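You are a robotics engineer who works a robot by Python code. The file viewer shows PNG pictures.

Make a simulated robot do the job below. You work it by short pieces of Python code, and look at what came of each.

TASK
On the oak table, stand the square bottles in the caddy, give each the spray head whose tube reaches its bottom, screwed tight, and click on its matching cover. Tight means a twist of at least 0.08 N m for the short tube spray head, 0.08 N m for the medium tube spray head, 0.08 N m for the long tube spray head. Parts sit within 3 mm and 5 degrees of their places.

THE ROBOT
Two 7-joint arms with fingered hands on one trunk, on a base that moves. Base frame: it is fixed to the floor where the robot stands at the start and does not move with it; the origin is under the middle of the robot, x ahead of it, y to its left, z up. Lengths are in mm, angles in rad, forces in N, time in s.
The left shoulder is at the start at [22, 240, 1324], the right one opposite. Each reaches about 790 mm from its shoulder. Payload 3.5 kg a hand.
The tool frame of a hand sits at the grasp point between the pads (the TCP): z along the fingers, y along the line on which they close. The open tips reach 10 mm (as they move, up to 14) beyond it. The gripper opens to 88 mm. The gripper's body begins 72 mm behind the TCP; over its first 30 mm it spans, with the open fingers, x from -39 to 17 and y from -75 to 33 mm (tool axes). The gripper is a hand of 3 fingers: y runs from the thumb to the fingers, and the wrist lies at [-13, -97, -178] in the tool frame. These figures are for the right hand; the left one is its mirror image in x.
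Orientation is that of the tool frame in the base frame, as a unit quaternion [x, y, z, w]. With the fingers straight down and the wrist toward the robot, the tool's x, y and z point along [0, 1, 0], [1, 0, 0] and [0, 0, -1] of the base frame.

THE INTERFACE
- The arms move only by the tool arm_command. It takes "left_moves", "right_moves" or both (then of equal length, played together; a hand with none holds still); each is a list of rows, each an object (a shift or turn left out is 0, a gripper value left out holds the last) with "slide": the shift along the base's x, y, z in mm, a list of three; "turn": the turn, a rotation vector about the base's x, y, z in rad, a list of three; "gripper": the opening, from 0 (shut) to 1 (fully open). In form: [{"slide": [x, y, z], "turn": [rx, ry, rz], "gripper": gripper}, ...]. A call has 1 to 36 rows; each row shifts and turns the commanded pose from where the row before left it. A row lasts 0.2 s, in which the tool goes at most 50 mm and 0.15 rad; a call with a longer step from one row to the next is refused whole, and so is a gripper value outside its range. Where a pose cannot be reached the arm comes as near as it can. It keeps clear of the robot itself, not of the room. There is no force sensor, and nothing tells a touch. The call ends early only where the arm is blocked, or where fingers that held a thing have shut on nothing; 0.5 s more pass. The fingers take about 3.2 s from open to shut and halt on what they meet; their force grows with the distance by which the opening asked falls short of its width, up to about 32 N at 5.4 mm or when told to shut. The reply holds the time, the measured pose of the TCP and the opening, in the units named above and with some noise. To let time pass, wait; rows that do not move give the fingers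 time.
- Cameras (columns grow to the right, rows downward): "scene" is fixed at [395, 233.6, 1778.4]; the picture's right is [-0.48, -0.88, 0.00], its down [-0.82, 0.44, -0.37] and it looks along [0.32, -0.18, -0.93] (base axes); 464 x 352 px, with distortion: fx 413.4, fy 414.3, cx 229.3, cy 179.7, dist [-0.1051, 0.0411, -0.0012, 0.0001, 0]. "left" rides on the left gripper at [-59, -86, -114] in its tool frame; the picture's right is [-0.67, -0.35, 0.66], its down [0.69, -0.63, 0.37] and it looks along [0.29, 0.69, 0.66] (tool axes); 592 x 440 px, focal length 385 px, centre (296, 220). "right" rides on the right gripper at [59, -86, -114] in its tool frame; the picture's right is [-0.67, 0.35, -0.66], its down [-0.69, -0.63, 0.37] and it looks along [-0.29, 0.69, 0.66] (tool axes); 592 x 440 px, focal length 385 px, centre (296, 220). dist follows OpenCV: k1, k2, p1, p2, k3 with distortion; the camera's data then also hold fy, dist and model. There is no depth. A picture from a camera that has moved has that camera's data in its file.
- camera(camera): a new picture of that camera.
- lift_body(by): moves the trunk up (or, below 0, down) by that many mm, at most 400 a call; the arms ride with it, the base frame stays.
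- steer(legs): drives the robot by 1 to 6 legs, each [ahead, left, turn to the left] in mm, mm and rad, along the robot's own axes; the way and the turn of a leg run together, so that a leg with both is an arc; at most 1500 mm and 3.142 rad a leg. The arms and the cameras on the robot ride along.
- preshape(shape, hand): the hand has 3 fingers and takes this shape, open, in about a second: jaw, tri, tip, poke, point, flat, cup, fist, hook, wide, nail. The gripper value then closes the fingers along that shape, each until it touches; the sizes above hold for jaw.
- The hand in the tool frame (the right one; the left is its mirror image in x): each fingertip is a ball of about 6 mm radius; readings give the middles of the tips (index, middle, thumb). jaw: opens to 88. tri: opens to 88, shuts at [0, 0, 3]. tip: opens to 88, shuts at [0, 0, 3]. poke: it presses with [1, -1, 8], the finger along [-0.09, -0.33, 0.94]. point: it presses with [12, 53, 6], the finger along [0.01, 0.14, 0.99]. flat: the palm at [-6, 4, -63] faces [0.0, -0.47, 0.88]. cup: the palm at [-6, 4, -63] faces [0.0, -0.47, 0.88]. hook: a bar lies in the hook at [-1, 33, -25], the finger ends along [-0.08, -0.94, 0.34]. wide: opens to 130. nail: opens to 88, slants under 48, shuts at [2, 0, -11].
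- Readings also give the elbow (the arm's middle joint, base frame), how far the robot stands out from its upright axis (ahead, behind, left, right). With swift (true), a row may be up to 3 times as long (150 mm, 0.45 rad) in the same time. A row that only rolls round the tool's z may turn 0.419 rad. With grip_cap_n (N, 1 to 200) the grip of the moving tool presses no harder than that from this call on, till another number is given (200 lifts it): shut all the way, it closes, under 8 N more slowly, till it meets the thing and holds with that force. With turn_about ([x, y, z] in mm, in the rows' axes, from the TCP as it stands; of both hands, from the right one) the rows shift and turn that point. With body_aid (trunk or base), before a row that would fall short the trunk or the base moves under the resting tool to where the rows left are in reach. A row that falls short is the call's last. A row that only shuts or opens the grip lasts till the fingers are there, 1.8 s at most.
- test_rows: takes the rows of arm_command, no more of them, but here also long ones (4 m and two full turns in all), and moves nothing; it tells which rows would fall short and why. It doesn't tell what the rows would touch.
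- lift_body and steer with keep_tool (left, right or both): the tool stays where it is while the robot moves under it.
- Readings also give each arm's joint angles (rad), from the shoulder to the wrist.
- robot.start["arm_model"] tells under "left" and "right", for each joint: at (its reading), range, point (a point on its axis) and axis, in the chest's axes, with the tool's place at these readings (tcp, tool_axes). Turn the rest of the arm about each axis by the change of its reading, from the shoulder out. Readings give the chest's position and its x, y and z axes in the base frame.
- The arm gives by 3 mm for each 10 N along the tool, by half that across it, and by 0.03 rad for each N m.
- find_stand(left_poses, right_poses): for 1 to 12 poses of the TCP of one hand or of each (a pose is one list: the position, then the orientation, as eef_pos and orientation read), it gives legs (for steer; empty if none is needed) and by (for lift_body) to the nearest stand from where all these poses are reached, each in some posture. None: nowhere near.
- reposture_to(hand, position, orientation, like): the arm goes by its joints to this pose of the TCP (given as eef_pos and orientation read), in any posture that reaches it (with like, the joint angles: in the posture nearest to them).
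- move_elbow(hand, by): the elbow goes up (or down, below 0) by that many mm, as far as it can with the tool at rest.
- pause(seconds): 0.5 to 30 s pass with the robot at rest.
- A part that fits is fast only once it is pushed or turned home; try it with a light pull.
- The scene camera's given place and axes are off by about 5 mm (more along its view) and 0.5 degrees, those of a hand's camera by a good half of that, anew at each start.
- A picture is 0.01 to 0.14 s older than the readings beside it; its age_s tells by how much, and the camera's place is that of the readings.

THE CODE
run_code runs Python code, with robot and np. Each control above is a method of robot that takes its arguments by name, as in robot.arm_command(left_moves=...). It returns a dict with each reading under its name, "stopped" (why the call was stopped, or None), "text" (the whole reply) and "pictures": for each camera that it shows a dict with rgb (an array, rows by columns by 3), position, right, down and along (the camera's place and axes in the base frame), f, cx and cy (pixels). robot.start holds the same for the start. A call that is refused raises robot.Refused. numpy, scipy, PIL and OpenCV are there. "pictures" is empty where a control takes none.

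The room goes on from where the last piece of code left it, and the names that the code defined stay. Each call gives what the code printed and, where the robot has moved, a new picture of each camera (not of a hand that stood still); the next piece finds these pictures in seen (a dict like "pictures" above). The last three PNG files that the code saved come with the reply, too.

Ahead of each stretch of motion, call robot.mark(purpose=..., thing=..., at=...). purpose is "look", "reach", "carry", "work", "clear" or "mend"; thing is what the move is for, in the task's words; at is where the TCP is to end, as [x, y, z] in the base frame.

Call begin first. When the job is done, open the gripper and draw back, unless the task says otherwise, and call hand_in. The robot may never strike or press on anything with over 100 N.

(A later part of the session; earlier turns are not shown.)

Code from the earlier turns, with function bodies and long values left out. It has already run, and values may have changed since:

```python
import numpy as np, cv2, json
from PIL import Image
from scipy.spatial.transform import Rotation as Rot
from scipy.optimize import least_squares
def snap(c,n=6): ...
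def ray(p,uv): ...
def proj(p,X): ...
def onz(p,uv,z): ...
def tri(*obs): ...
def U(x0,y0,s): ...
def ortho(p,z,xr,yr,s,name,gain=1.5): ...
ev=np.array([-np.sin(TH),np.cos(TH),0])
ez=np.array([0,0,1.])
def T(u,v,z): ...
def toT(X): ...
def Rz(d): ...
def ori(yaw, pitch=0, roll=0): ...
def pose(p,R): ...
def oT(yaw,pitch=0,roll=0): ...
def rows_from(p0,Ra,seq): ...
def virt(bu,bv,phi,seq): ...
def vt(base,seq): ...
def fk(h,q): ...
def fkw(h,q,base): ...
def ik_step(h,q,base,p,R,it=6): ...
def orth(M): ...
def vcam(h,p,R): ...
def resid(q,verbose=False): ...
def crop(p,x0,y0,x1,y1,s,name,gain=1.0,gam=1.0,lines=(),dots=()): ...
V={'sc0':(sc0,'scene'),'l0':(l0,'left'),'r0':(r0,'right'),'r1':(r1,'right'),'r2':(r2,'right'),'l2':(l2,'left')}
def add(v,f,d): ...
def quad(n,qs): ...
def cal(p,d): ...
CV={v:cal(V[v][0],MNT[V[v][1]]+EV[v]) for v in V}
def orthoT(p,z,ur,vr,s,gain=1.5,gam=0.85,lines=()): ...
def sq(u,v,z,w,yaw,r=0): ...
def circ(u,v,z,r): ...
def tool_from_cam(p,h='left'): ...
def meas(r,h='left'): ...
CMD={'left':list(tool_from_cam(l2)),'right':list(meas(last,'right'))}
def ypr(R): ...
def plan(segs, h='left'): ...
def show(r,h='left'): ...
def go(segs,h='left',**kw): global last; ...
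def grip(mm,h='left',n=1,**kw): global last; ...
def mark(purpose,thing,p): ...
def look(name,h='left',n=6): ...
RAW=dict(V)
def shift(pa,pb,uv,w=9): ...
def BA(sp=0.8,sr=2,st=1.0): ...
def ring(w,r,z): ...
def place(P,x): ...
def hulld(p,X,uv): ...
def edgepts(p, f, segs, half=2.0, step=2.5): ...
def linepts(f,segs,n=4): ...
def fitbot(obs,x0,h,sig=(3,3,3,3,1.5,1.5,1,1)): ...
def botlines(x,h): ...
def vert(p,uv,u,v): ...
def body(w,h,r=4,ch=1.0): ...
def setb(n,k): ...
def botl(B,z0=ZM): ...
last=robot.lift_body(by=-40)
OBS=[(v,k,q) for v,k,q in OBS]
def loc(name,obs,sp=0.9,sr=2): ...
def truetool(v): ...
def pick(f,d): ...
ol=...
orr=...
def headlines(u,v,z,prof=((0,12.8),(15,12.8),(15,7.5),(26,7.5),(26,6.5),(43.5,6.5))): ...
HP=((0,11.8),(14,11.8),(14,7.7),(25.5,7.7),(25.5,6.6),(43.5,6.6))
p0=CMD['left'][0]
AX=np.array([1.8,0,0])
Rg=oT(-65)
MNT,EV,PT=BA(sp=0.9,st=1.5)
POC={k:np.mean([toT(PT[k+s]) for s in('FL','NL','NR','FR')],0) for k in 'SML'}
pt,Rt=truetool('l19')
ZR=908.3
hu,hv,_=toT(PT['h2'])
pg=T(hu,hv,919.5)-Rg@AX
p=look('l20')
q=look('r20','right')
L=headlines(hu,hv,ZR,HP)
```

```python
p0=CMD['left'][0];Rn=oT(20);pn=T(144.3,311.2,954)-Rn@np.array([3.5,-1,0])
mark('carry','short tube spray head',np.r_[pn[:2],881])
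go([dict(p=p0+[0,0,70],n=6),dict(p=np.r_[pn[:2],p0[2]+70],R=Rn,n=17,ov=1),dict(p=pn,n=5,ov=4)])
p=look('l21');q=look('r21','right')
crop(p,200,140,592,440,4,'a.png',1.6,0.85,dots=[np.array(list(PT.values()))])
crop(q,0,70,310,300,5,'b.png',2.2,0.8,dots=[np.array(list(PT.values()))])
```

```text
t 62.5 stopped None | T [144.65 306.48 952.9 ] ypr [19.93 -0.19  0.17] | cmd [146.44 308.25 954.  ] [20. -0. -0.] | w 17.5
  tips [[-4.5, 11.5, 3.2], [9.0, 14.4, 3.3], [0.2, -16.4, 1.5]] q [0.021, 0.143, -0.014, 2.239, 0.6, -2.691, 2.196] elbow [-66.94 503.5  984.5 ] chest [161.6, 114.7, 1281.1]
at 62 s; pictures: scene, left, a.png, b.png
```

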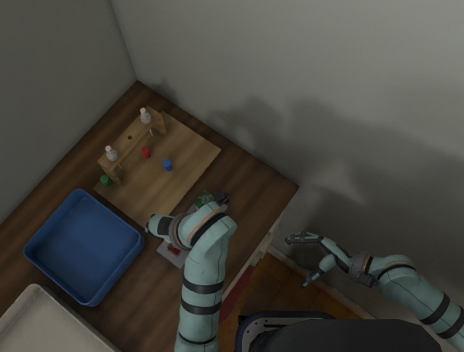

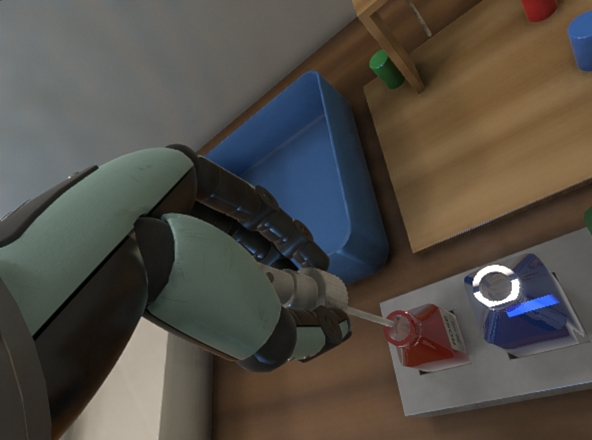

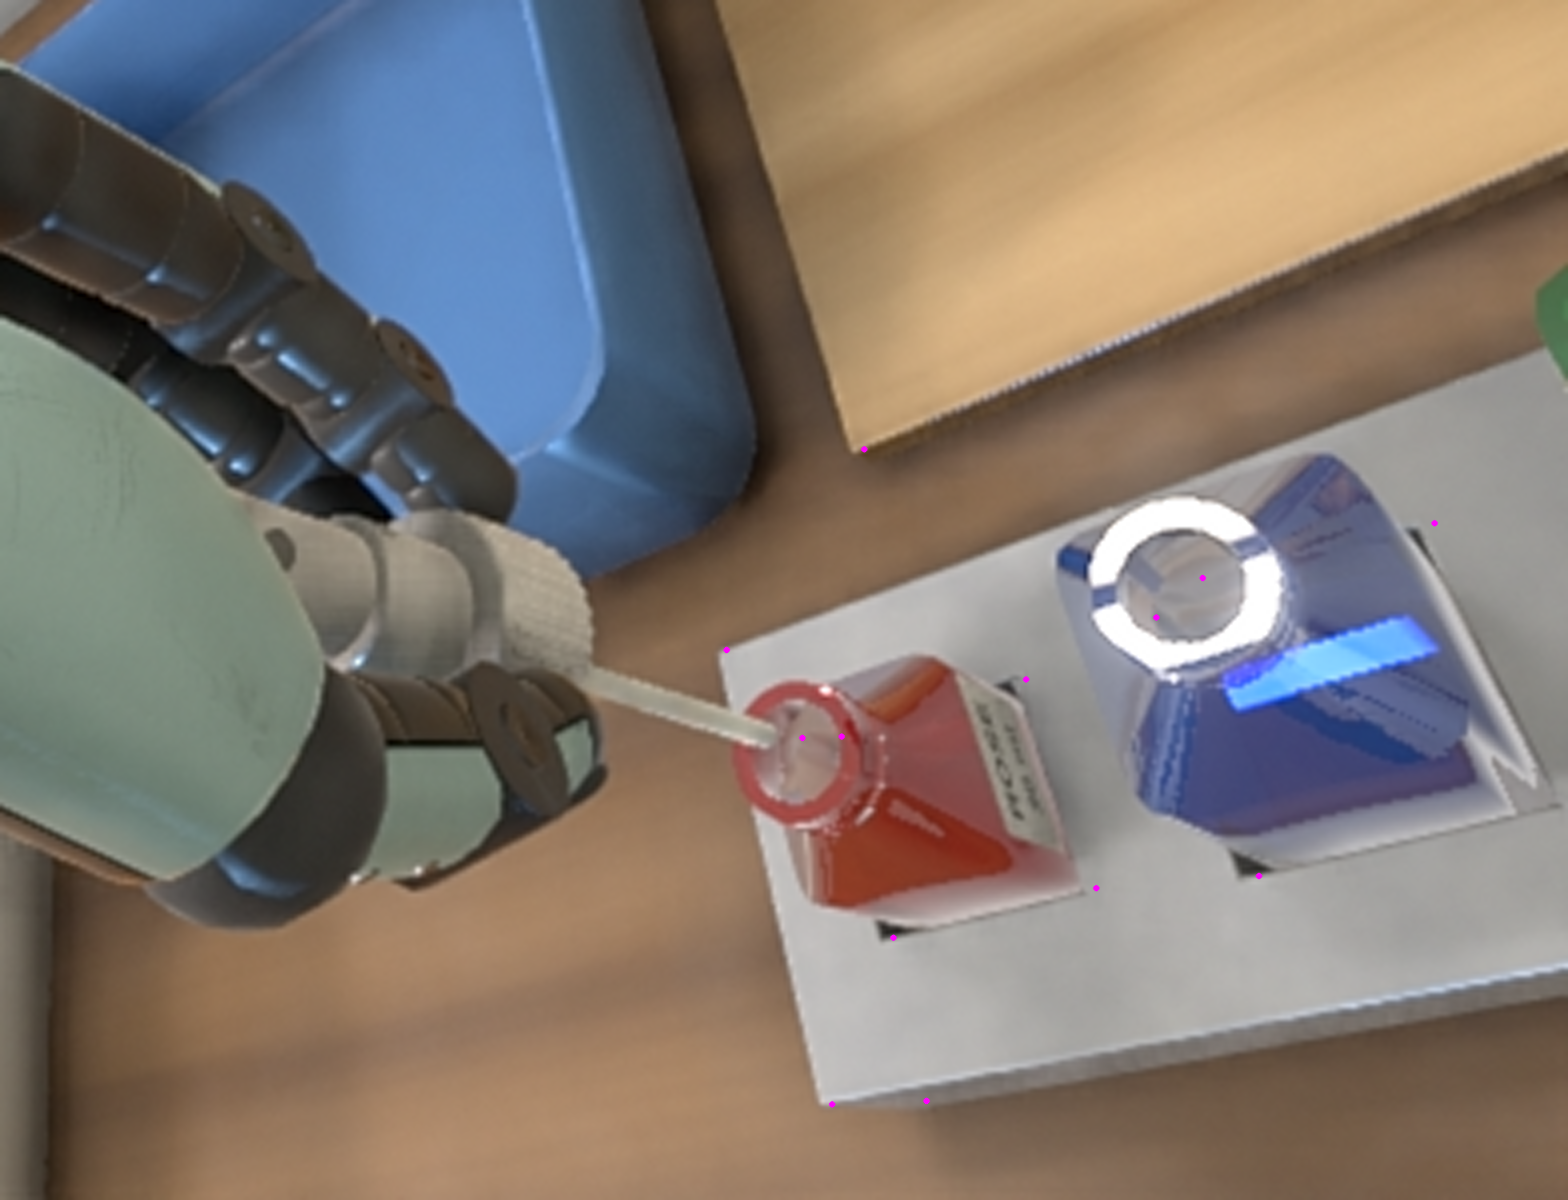

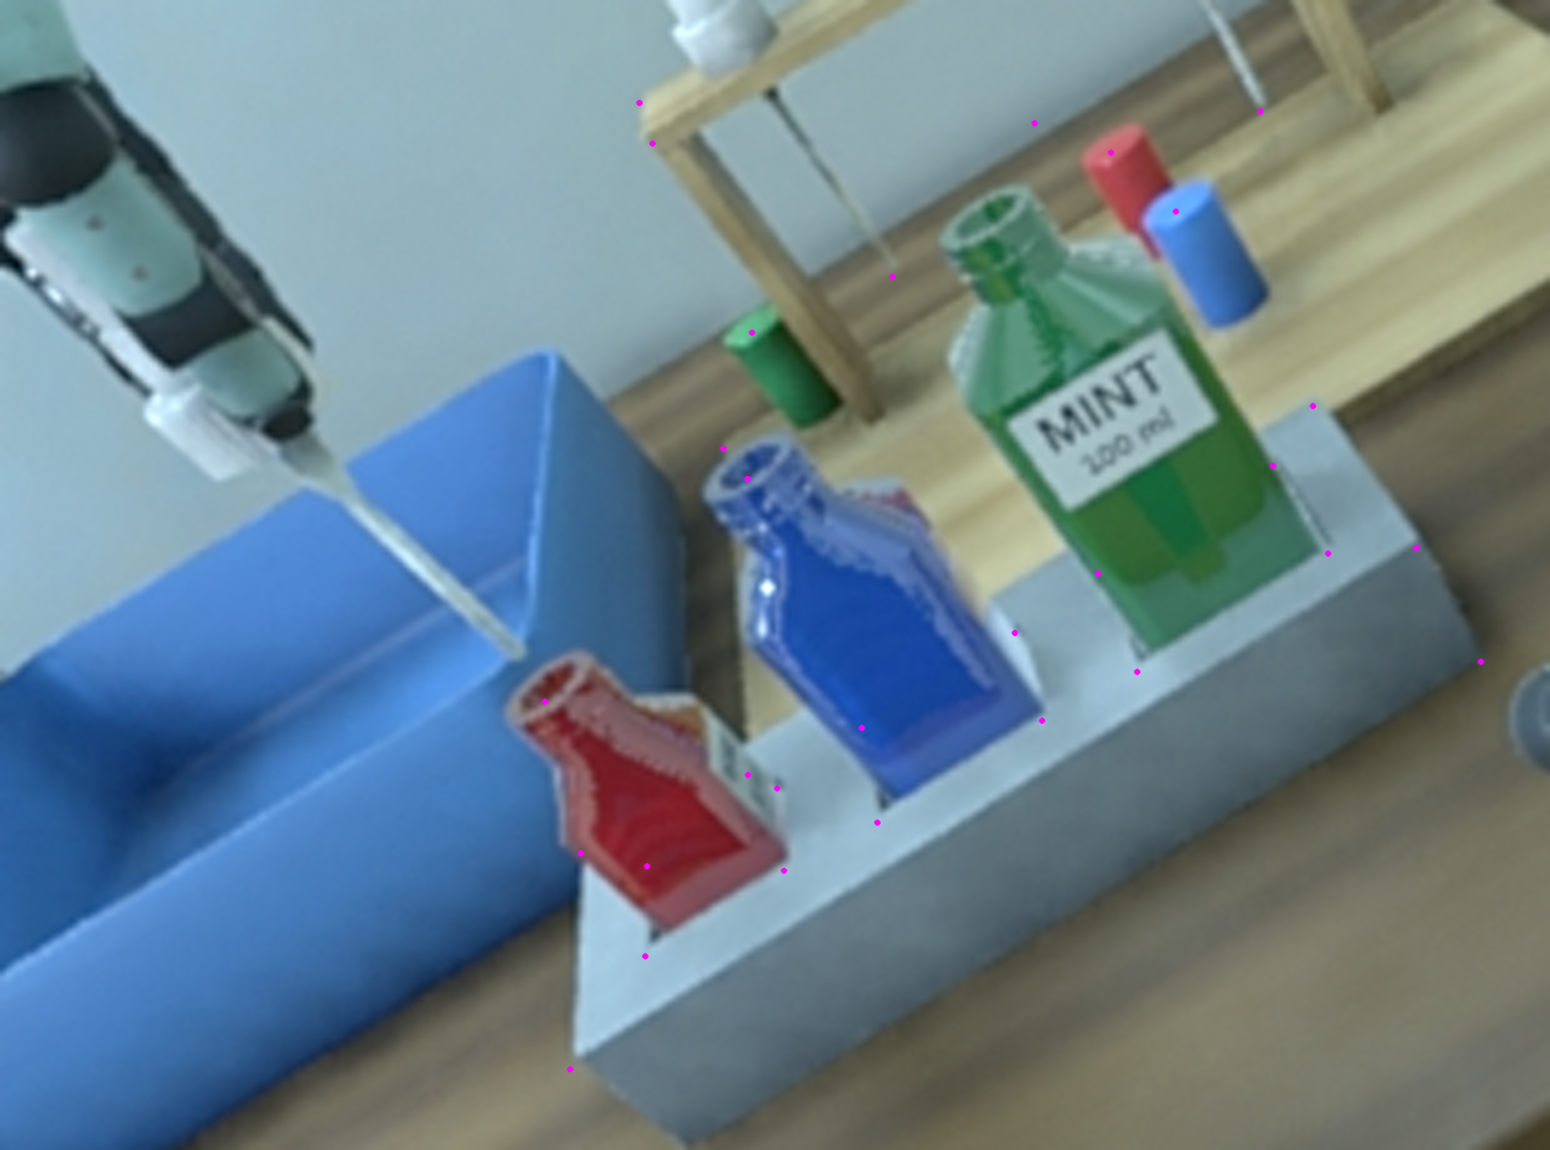

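```python
RREF=CV['r16'];RK=[(k,q) for k,q in orr if k in('cadNL','cadNR','cadFR','rackFL')]+[('tub',np.array([110.,141.])),('matNR',np.array([348.,101.])),('tabNR',np.array([517.,163.]))]
def lookR(name,n=6):
    p=snap('right',n);RAW[name]=(p,'right');q=dict(RREF);q['rgb']=p['rgb']
    F=np.array([x for _,x in RK]);d=shift(RREF,q,F,6)-F
    print('right cam drift px',{k:tuple(float(y) for y in np.round(x,1)) for (k,_),x in zip(RK,d)})
    m=np.median(d,0);q['cx']=q['cx']+m[0];q['cy']=q['cy']+m[1]
    CV[name]=q;return q
q=lookR('r21')
f=U(200,140,4);g=U(0,70,5)
ol=pick(f,{'cadFL':(718,652),'cadNL':(820,1106),'SNL':(880,942),'SNR':(1085,892),'SFR':(1013,678),'MNL':(1239,880),'MNR':(1556,806),'MFR':(1418,527),'matNL':(853,456)})
p=loc('l21',ol);pt,Rt=truetool('l21');print(toT(pt),ypr(Rt))
X,e=tri((p,f(798,752)),(q,g(549,689)));print('red neck',toT(X),e);NECK={'red':X}
X,e=tri((p,f(1185,583)),(q,g(750,469)));print('blue neck',toT(X),e);NECK['blue']=X
X,e=tri((p,f(772,738)),(q,g(519,654)));print('tube tip',toT(X),e)
def cyl(z0,z1,r): return np.array([[r*np.cos(t),r*np.sin(t),z] for z in(z0,z1) for t in np.linspace(0,2*np.pi,48,endpoint=False)])
def pl5(P,x): return place(np.atleast_2d(np.array(P,float)),[x[0],x[1],x[2],0,x[3],x[4]])
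def revlines(x,prof,tube=0):
    Ls=[pl5([[r*np.cos(t),r*np.sin(t),z] for t in np.linspace(0,2*np.pi,49)],x) for z,r in prof]
    if tube: Ls.append(pl5([[0,0,0],[0,0,-tube]],x))
    return Ls
crop(p,245,250,415,350,9,'a.png',1.6,0.85)
crop(q,0,100,130,230,9,'b.png',2.0,0.8)
```

```text
right cam drift px {'cadNL': (0.3, -0.0), 'cadNR': (0.8, 0.0), 'cadFR': (0.4, -0.2), 'rackFL': (0.1, 0.3), 'tub': (0.4, 0.5), 'matNR': (0.3, 0.1), 'tabNR': (0.1, -0.3)}
l21 loc [ 1.18 -0.8  -1.24  0.59  0.95 -0.51] rms 0.53
[145.94 308.64 952.69] [20.03 -0.12  0.04]
red neck [143.73 310.52 879.97] [array([-0.4,  0.2]), array([ 0.3, -0.1])]
blue neck [143.01 255.62 895.76] [array([-0.7,  0.3]), array([ 0.3, -0.1])]
tube tip [143.71 309.72 888.54] [array([-0.6,  0.3]), array([ 0.4, -0.1])]
at 62 s; pictures: a.png, b.png
```

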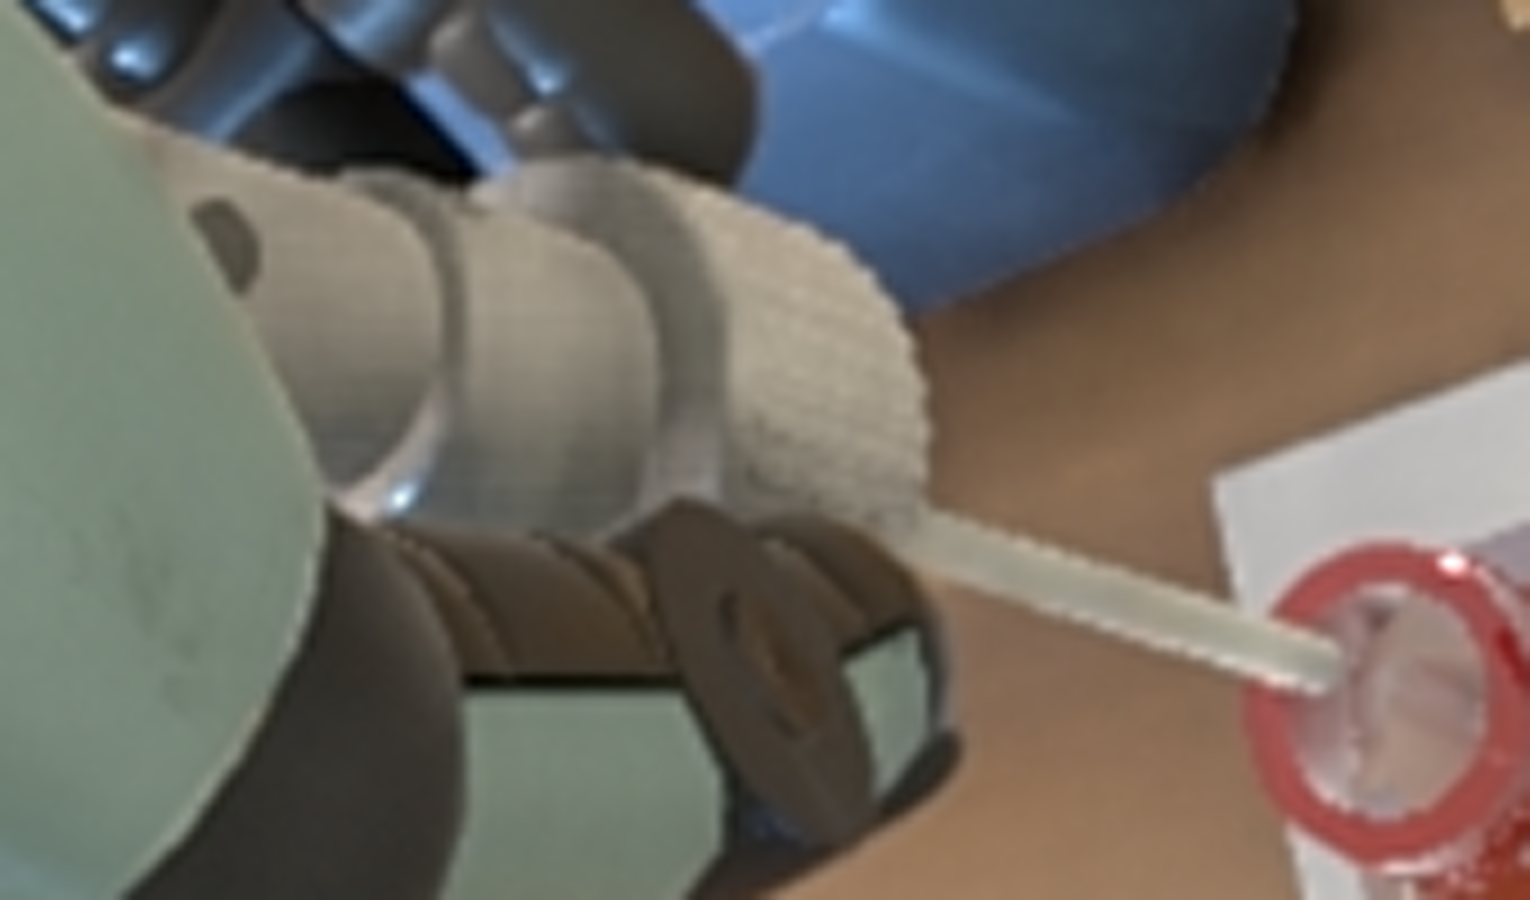

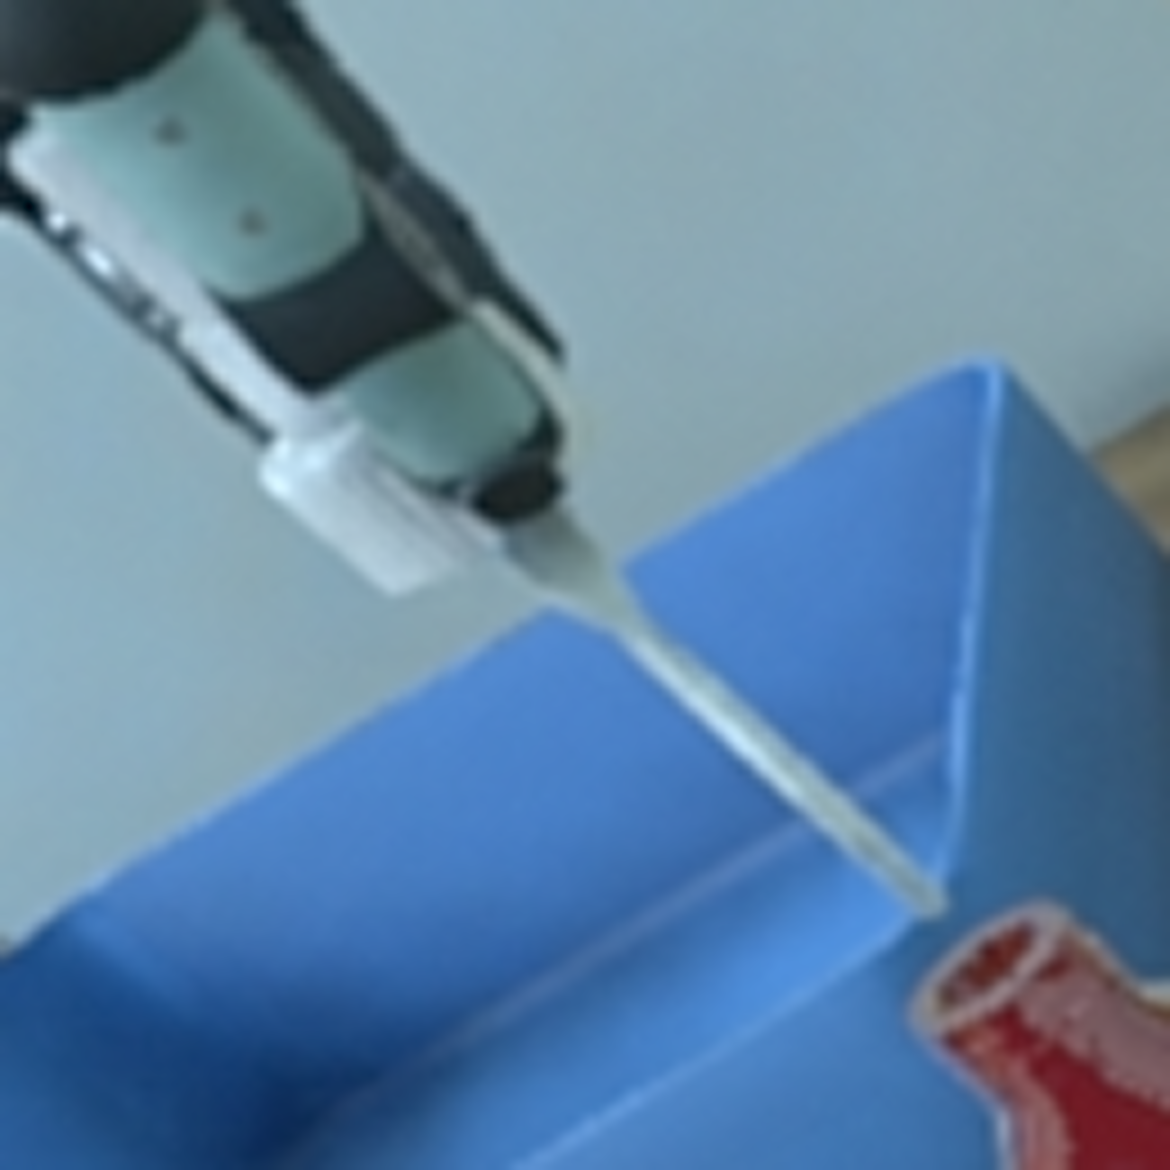

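```python
def lined(p,A,Bp,uv):
    a_,b_=proj(p,[A,Bp]);d=b_-a_;n=np.array([-d[1],d[0]])/np.linalg.norm(d);return (np.asarray(uv)-a_)@n
def fithead(obs,x0,tube):
    def f(x):
        o=[]
        for kind,p,uv in obs:
            uv=np.atleast_2d(uv)
            if kind=='collar': o.append(hulld(p,pl5(cyl(0.2,13.6,x[5]),x),uv))
            if kind=='act': o.append(hulld(p,pl5(cyl(25,43.3,x[6]),x),uv))
            if kind=='tube': o.append(lined(p,*pl5([[0,0,0],[0,0,-tube]],x),uv))
            if kind=='tip': o.append((proj(p,pl5([0,0,-x[7]],x))-uv).ravel())
        return np.r_[np.concatenate(o)/0.4,(x-x00)/[5,5,5,5,5,.2,.15,.6]]
    x00=np.r_[x0,0,0,11.7,6.6,tube]
    r=least_squares(f,x00,loss='soft_l1')
    print('head u v z tu tv rc ra L',r.x,'sd',np.sqrt(np.diag(np.linalg.inv(r.jac.T@r.jac))),'rms',round(r.fun[:-8].std()*.4,2));return r.x
def P_(f,l): return np.array([f(*x) for x in l])
f=U(245,250,9);g=U(0,100,9)
obs=[('collar',p,P_(f,[(520,168),(600,156),(700,180),(780,212),(850,250),(900,315),(928,400),(928,480)])),('act',p,P_(f,[(130,112),(230,147),(320,177)])),
('tube',p,P_(f,[(940,545),(1100,595),(1230,637)])),('tip',p,f(1325,667)),
('collar',q,P_(g,[(275,497),(330,545),(385,592),(435,573),(555,360),(505,310)])),('act',q,P_(g,[(20,175),(100,243),(170,303)])),('tube',q,P_(g,[(660,652),(760,745),(860,838)])),('tip',q,g(935,908))]
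xh=fithead(obs,[144,311,942.5],54.3)
def intool(x,pt,Rt):
    c0,c1=pl5([[0,0,0],[0,0,-1]],x);return Rt.T@(c0-pt),Rt.T@(c1-c0)
print('collar bottom, axis in tool',intool(xh,pt,Rt)[0],intool(xh,pt,Rt)[1]*57.3)
crop(p,245,250,415,350,9,'a.png',1.6,0.85,lines=revlines(xh,HP,54.3))
crop(q,0,100,130,230,7,'b.png',2.0,0.8,lines=revlines(xh,HP,54.3))
```

```text
head u v z tu tv rc ra L [143.73 311.92 942.18  -1.95  -0.6   12.31   6.66  54.1 ] sd [0.18 0.15 0.36 0.25 0.26 0.12 0.12 0.44] rms 0.42
collar bottom, axis in tool [ 3.83 -0.93 10.52] [-2.08  0.02 57.26]
at 62 s; pictures: a.png, b.png
```

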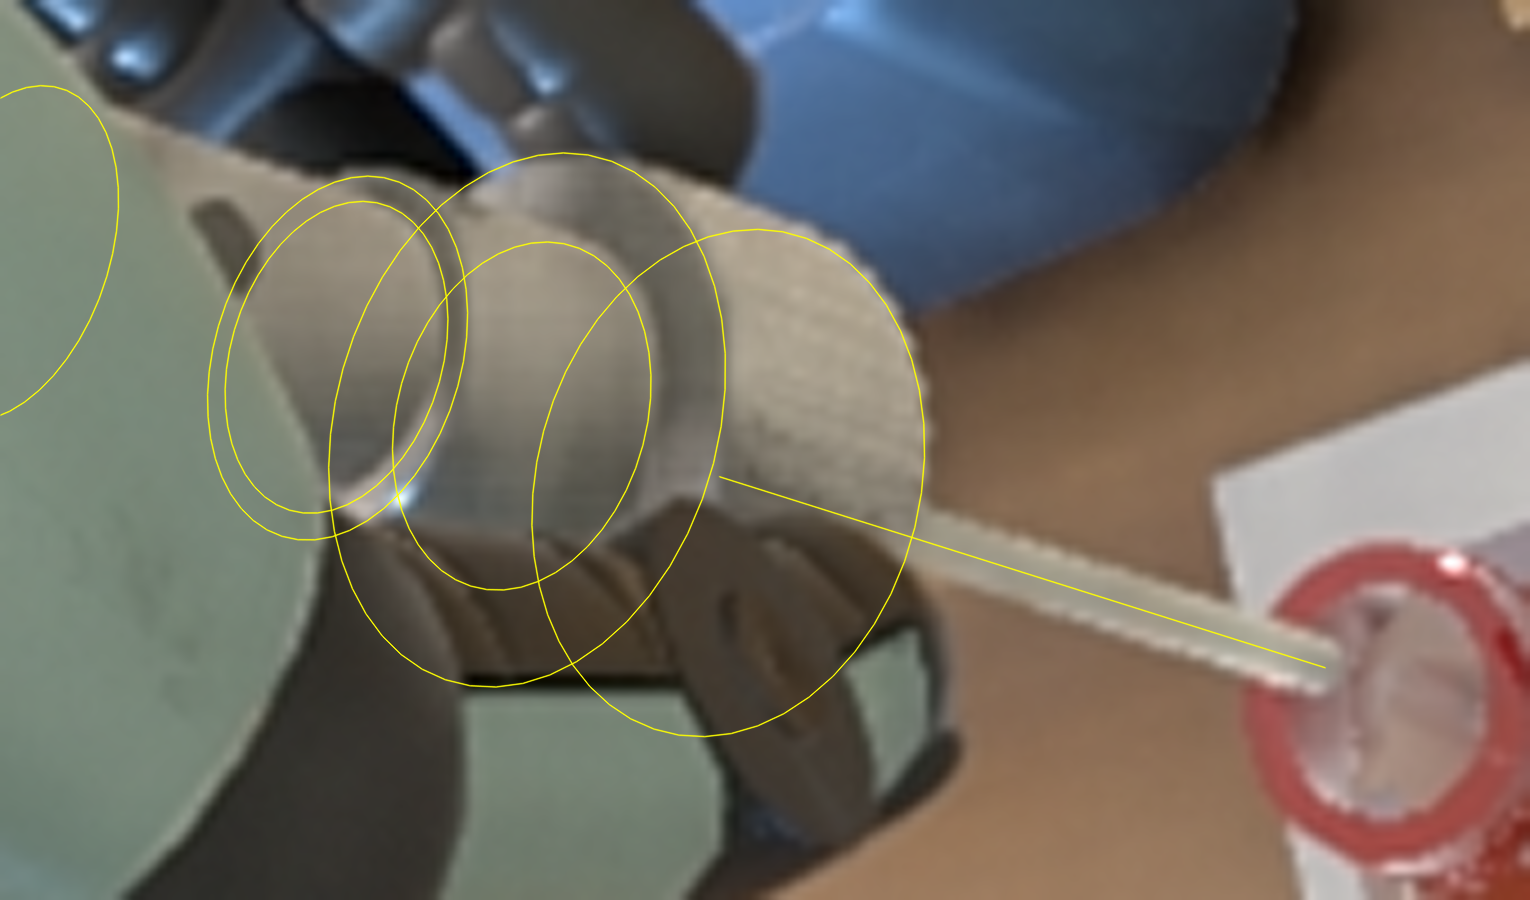

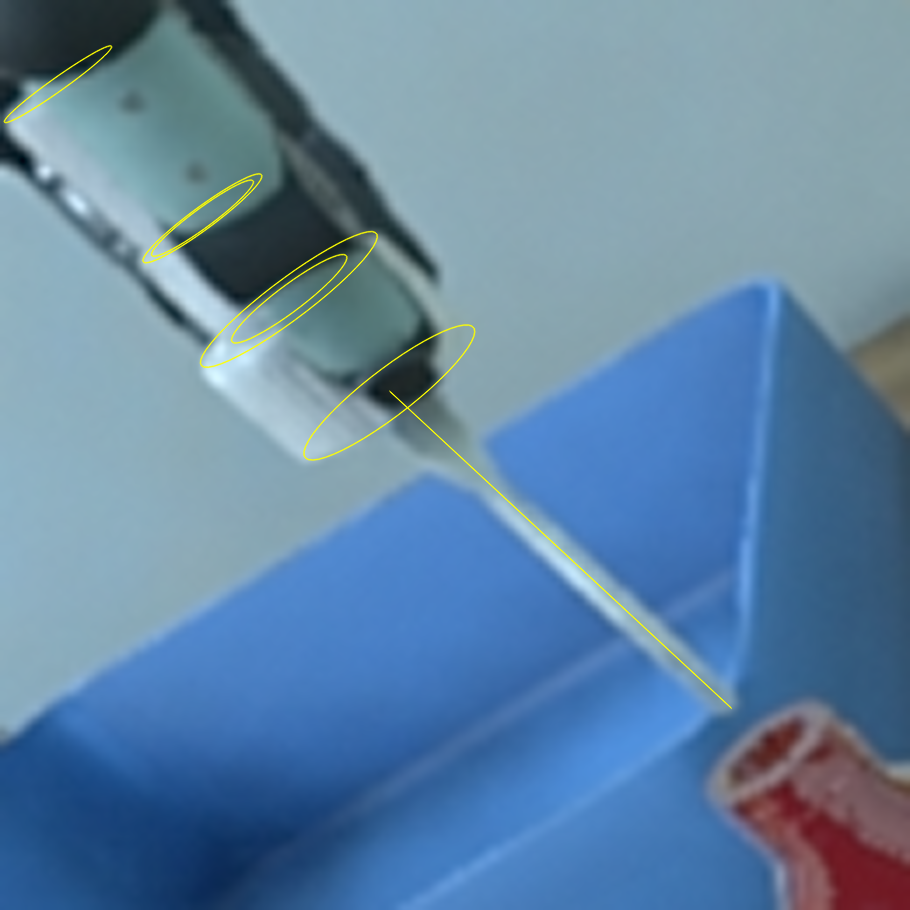

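```python
HP=((0,12.3),(14,12.3),(14,8),(25.5,8),(25.5,6.6),(43.5,6.6))
cT,aT=intool(xh,pt,Rt)
def held(c,yaw,cT,aT):
    R=oT(yaw);a_=R@aT;w=np.cross(a_,-ez);ang=np.arctan2(np.linalg.norm(w),a_@-ez)
    R=Rot.from_rotvec(w/max(np.linalg.norm(w),1e-9)*ang).as_matrix()@R
    return np.array(c)-R@cT,R
def runseq(seq,gs=None,**kw):
    global last
    rows=rows_from(*CMD['left'],seq)
    if gs:
        for r_,g_ in zip(rows,gs):
            if g_ is not None:r_['gripper']=g_/88
    tr=robot.test_rows(left_moves=rows)['text']
    if not tr.startswith('every row'): print('NOT MOVED:',tr);raise RuntimeError('reach')
    r=robot.arm_command(left_moves=rows,**kw);last=r
    CMD['left']=list(seq[-1]) if not r['stopped'] else list(meas(r))
    show(r)
    if r['stopped']: raise RuntimeError(r['stopped'])
CMD['left']=[pt,Rt]
NECK['red']=T(143.7,310.7,880)
pn,Rn=held(NECK['red']-7*ez,30,cT,aT)
go([dict(p=pn,R=Rn,n=10)])
p=look('l22');q=lookR('r22')
crop(p,200,140,592,440,4,'a.png',1.6,0.85,dots=[np.array(list(PT.values()))])
crop(q,50,140,190,280,8,'b.png',2.0,0.8,lines=revlines([143.7,310.7,873,0,0],HP))
```

```text
t 64.8 stopped None | T [145.79 307.49 884.8 ] ypr [29.89 -0.07  2.14] | cmd [146.62 307.52 883.37] [30.   -0.02  2.08] | w 16.0
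  tips [[-4.5, 11.5, 3.2], [8.9, 12.3, 2.6], [0.3, -16.3, 3.2]] q [0.0, 0.164, -0.08, 2.005, 0.487, -2.532, 2.365] elbow [-65.4  508.41 982.3 ] chest [161.4, 114.8, 1281.5]
right cam drift px {'cadNL': (0.3, -0.3), 'cadNR': (0.6, -0.1), 'cadFR': (0.1, -0.8), 'rackFL': (0.3, 0.1), 'tub': (0.4, 0.3), 'matNR': (0.4, -0.0), 'tabNR': (0.1, -0.7)}
at 65 s; pictures: scene, left, a.png, b.png
```

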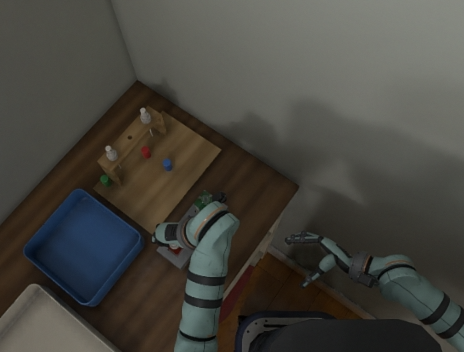

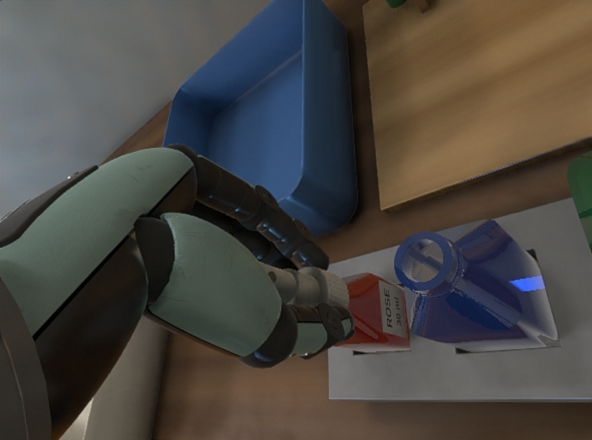

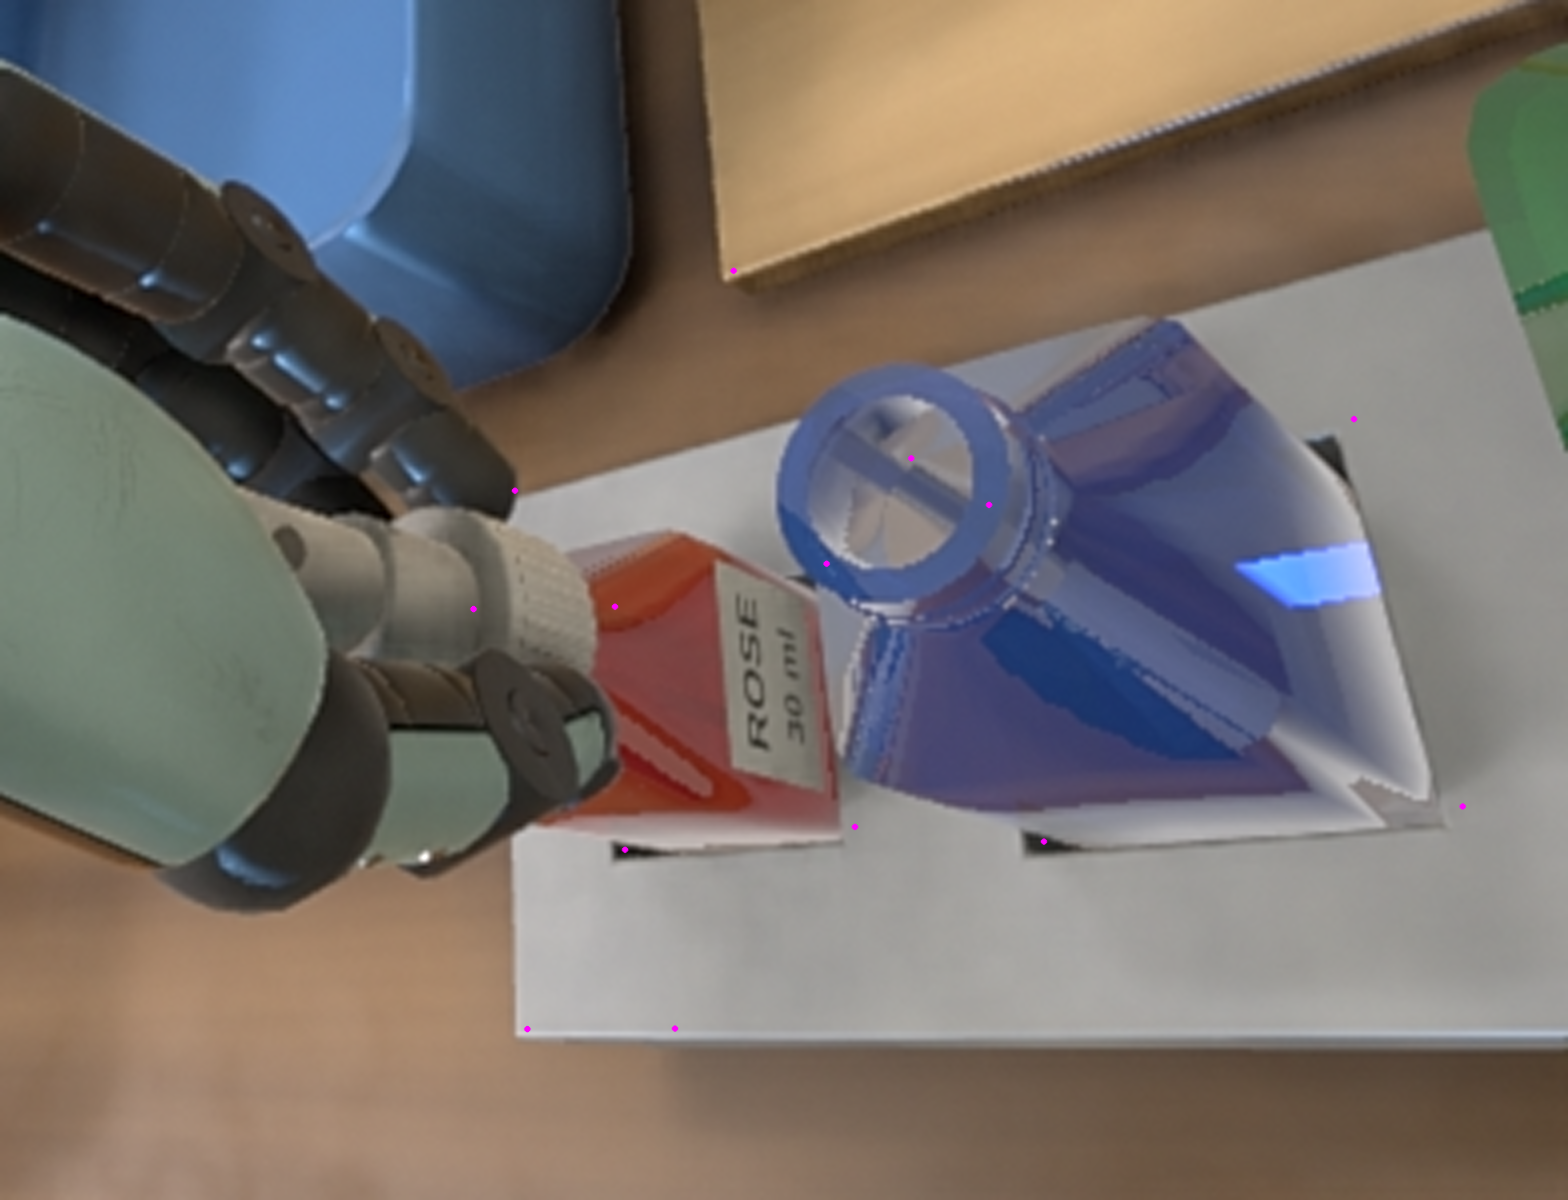

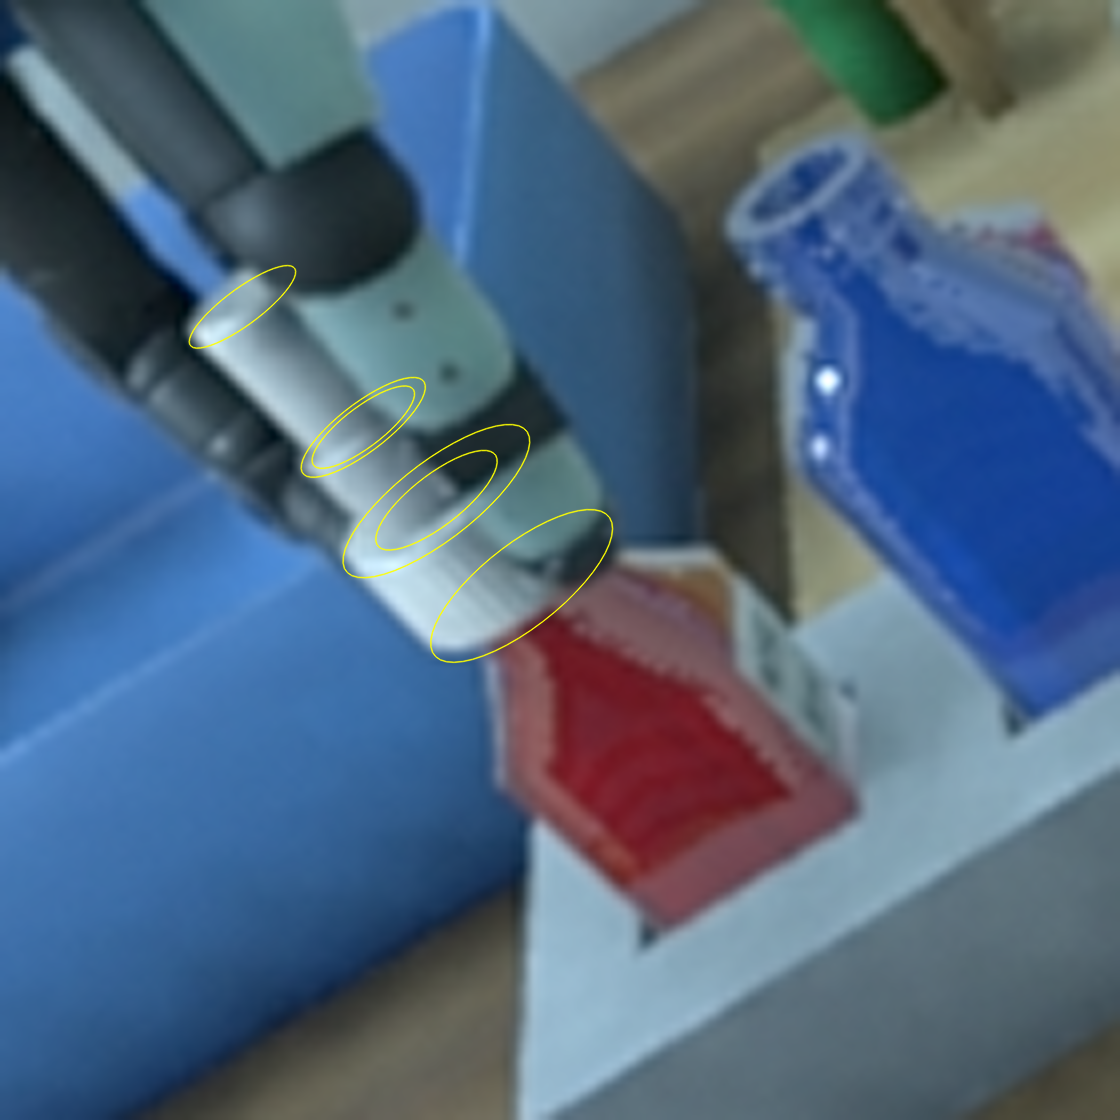

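```python
f=U(200,140,4);g=U(50,140,8)
ol=pick(f,{'cadNL':(516,1036),'SNL':(612,861),'SNR':(843,843),'MNL':(1023,857),'MNR':(1445,825),'MFR':(1338,434),'matNL':(724,281),'blueneck2':(892,482)})
p=loc('l22',ol);pt,Rt=truetool('l22');print(toT(pt),ypr(Rt))
obs=[('collar',p,P_(f,[(415,511),(450,506),(500,521),(555,547),(585,585),(596,630)])),('act',p,P_(f,[(245,487),(290,503),(330,517)])),
('collar',q,P_(g,[(355,572),(420,637),(455,652),(520,627)])),('act',q,P_(g,[(192,325),(200,355),(280,432),(235,278)]))]
xh=fithead(obs,[143.7,310.7,873],54.3);print(intool(xh,pt,Rt)[0],intool(xh,pt,Rt)[1]*57.3)
im=[crop(CV[k],230,220,380,380,5,None,1.6,0.85) for k in('l21','l22')]
Image.fromarray(np.hstack(im)).save('a.png')
crop(p,245,250,415,350,8,'b.png',1.6,0.85,lines=revlines(xh,HP))
```

```text
l22 loc [ 1.24 -1.84 -0.23 -1.03  0.57 -0.56] rms 0.52
[146.54 307.26 884.52] [29.73 -0.27  1.96]
head u v z tu tv rc ra L [143.91 310.16 873.46  -1.1    0.7   11.99   6.65  54.3 ] sd [0.31 0.28 0.28 0.87 0.77 0.16 0.15 0.6 ] rms 0.3
[ 3.44 -0.79 11.19] [-2.57 -0.88 57.24]
at 65 s; pictures: a.png, b.png
```

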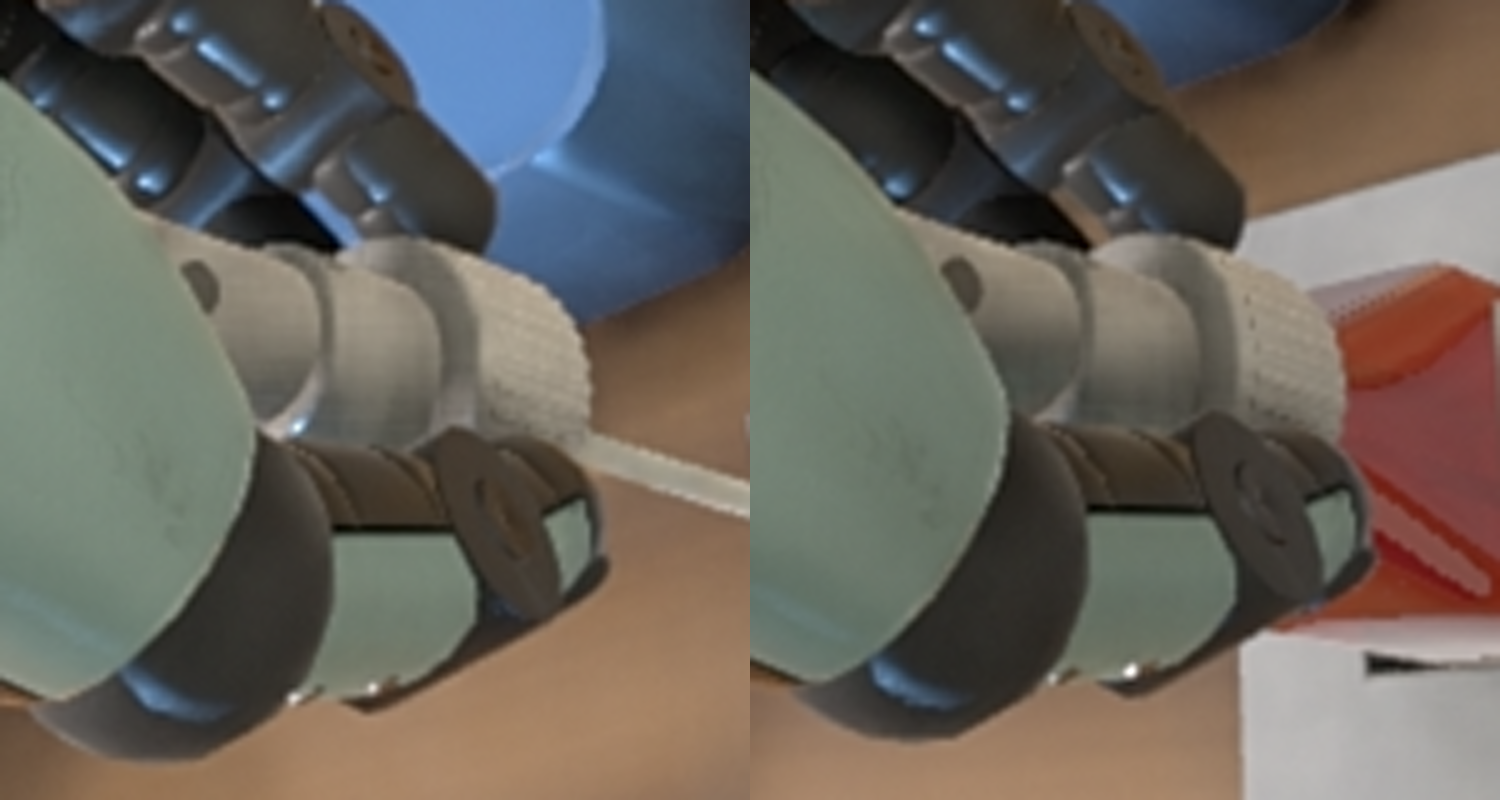

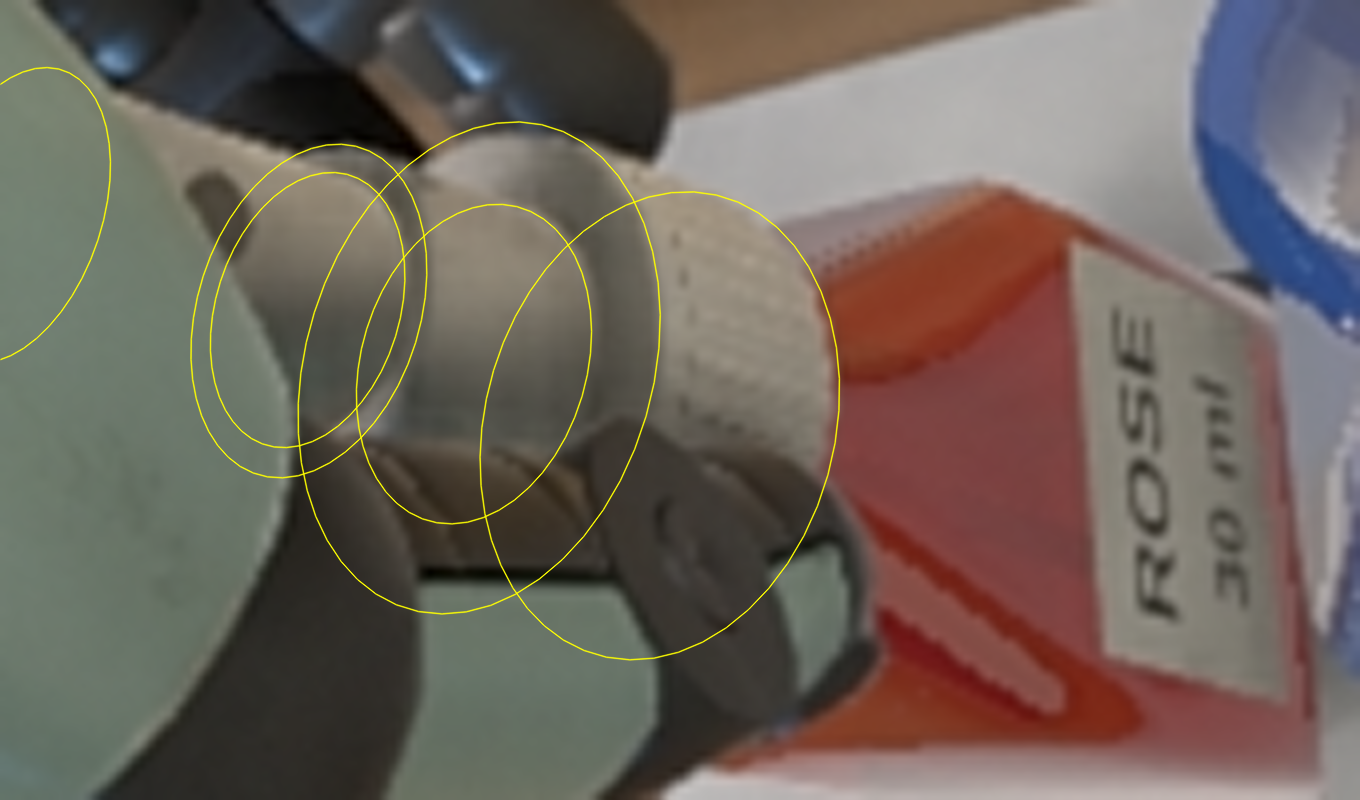

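```python
mark('work','short tube spray head',CMD['left'][0]-3*ez)
go([dict(p=CMD['left'][0]-3.2*ez+0.3*ev,n=2)])
p=look('l23');q=lookR('r23')
def track(a_,b_,obs,w=7):
    F=np.array([x for _,x in obs]);G=shift(RAW[a_][0],RAW[b_][0],F,w);return [(k,g_.astype(float)) for (k,_),g_ in zip(obs,G)]
ol=track('l22','l23',ol);p=loc('l23',ol);pt,Rt=truetool('l23');print(toT(pt),ypr(Rt))
F=[(272,277),(345,292),(312,268)];print('head in hand',shift(CV['l22'],p,F,4)-F)
F=[(79,177),(106,219)];print('head in right view',shift(CV['r22'],q,F,4)-F)
im=[crop(CV[k],230,220,380,380,5,None,1.6,0.85) for k in('l22','l23')]
Image.fromarray(np.hstack(im)).save('a.png')
crop(q,50,140,190,280,7,'b.png',2.0,0.8,lines=revlines([143.7,310.7,871,0,0],HP))
```

```text
t 65.5 stopped None | T [146.61 308.76 884.6 ] ypr [29.68 -0.04  2.03] | cmd [146.62 307.82 880.17] [30.   -0.02  2.08] | w 17.3
  tips [[-4.5, 11.5, 3.2], [8.9, 12.3, 2.6], [-0.9, -16.0, 1.9]] q [-0.002, 0.169, -0.082, 2.002, 0.485, -2.524, 2.363] elbow [-69.31 513.25 984.1 ] chest [161.2, 113.3, 1281.0]
right cam drift px {'cadNL': (0.6, -0.5), 'cadNR': (0.8, -0.0), 'cadFR': (0.2, -0.8), 'rackFL': (0.7, -0.1), 'tub': (0.7, 0.5), 'matNR': (0.3, 0.1), 'tabNR': (-0.1, -0.8)}
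l23 loc [ 1.44 -1.21 -0.82 -0.77  1.29 -0.34] rms 0.44
[146.67 307.81 883.13] [29.71 -0.19  1.92]
head in hand [[-2.94 -2.62]
 [-1.86 -0.83]
 [-1.91 -0.72]]
head in right view [[-0.41  0.61]
 [-0.49  0.15]]
at 66 s; pictures: scene, a.png, b.png
```

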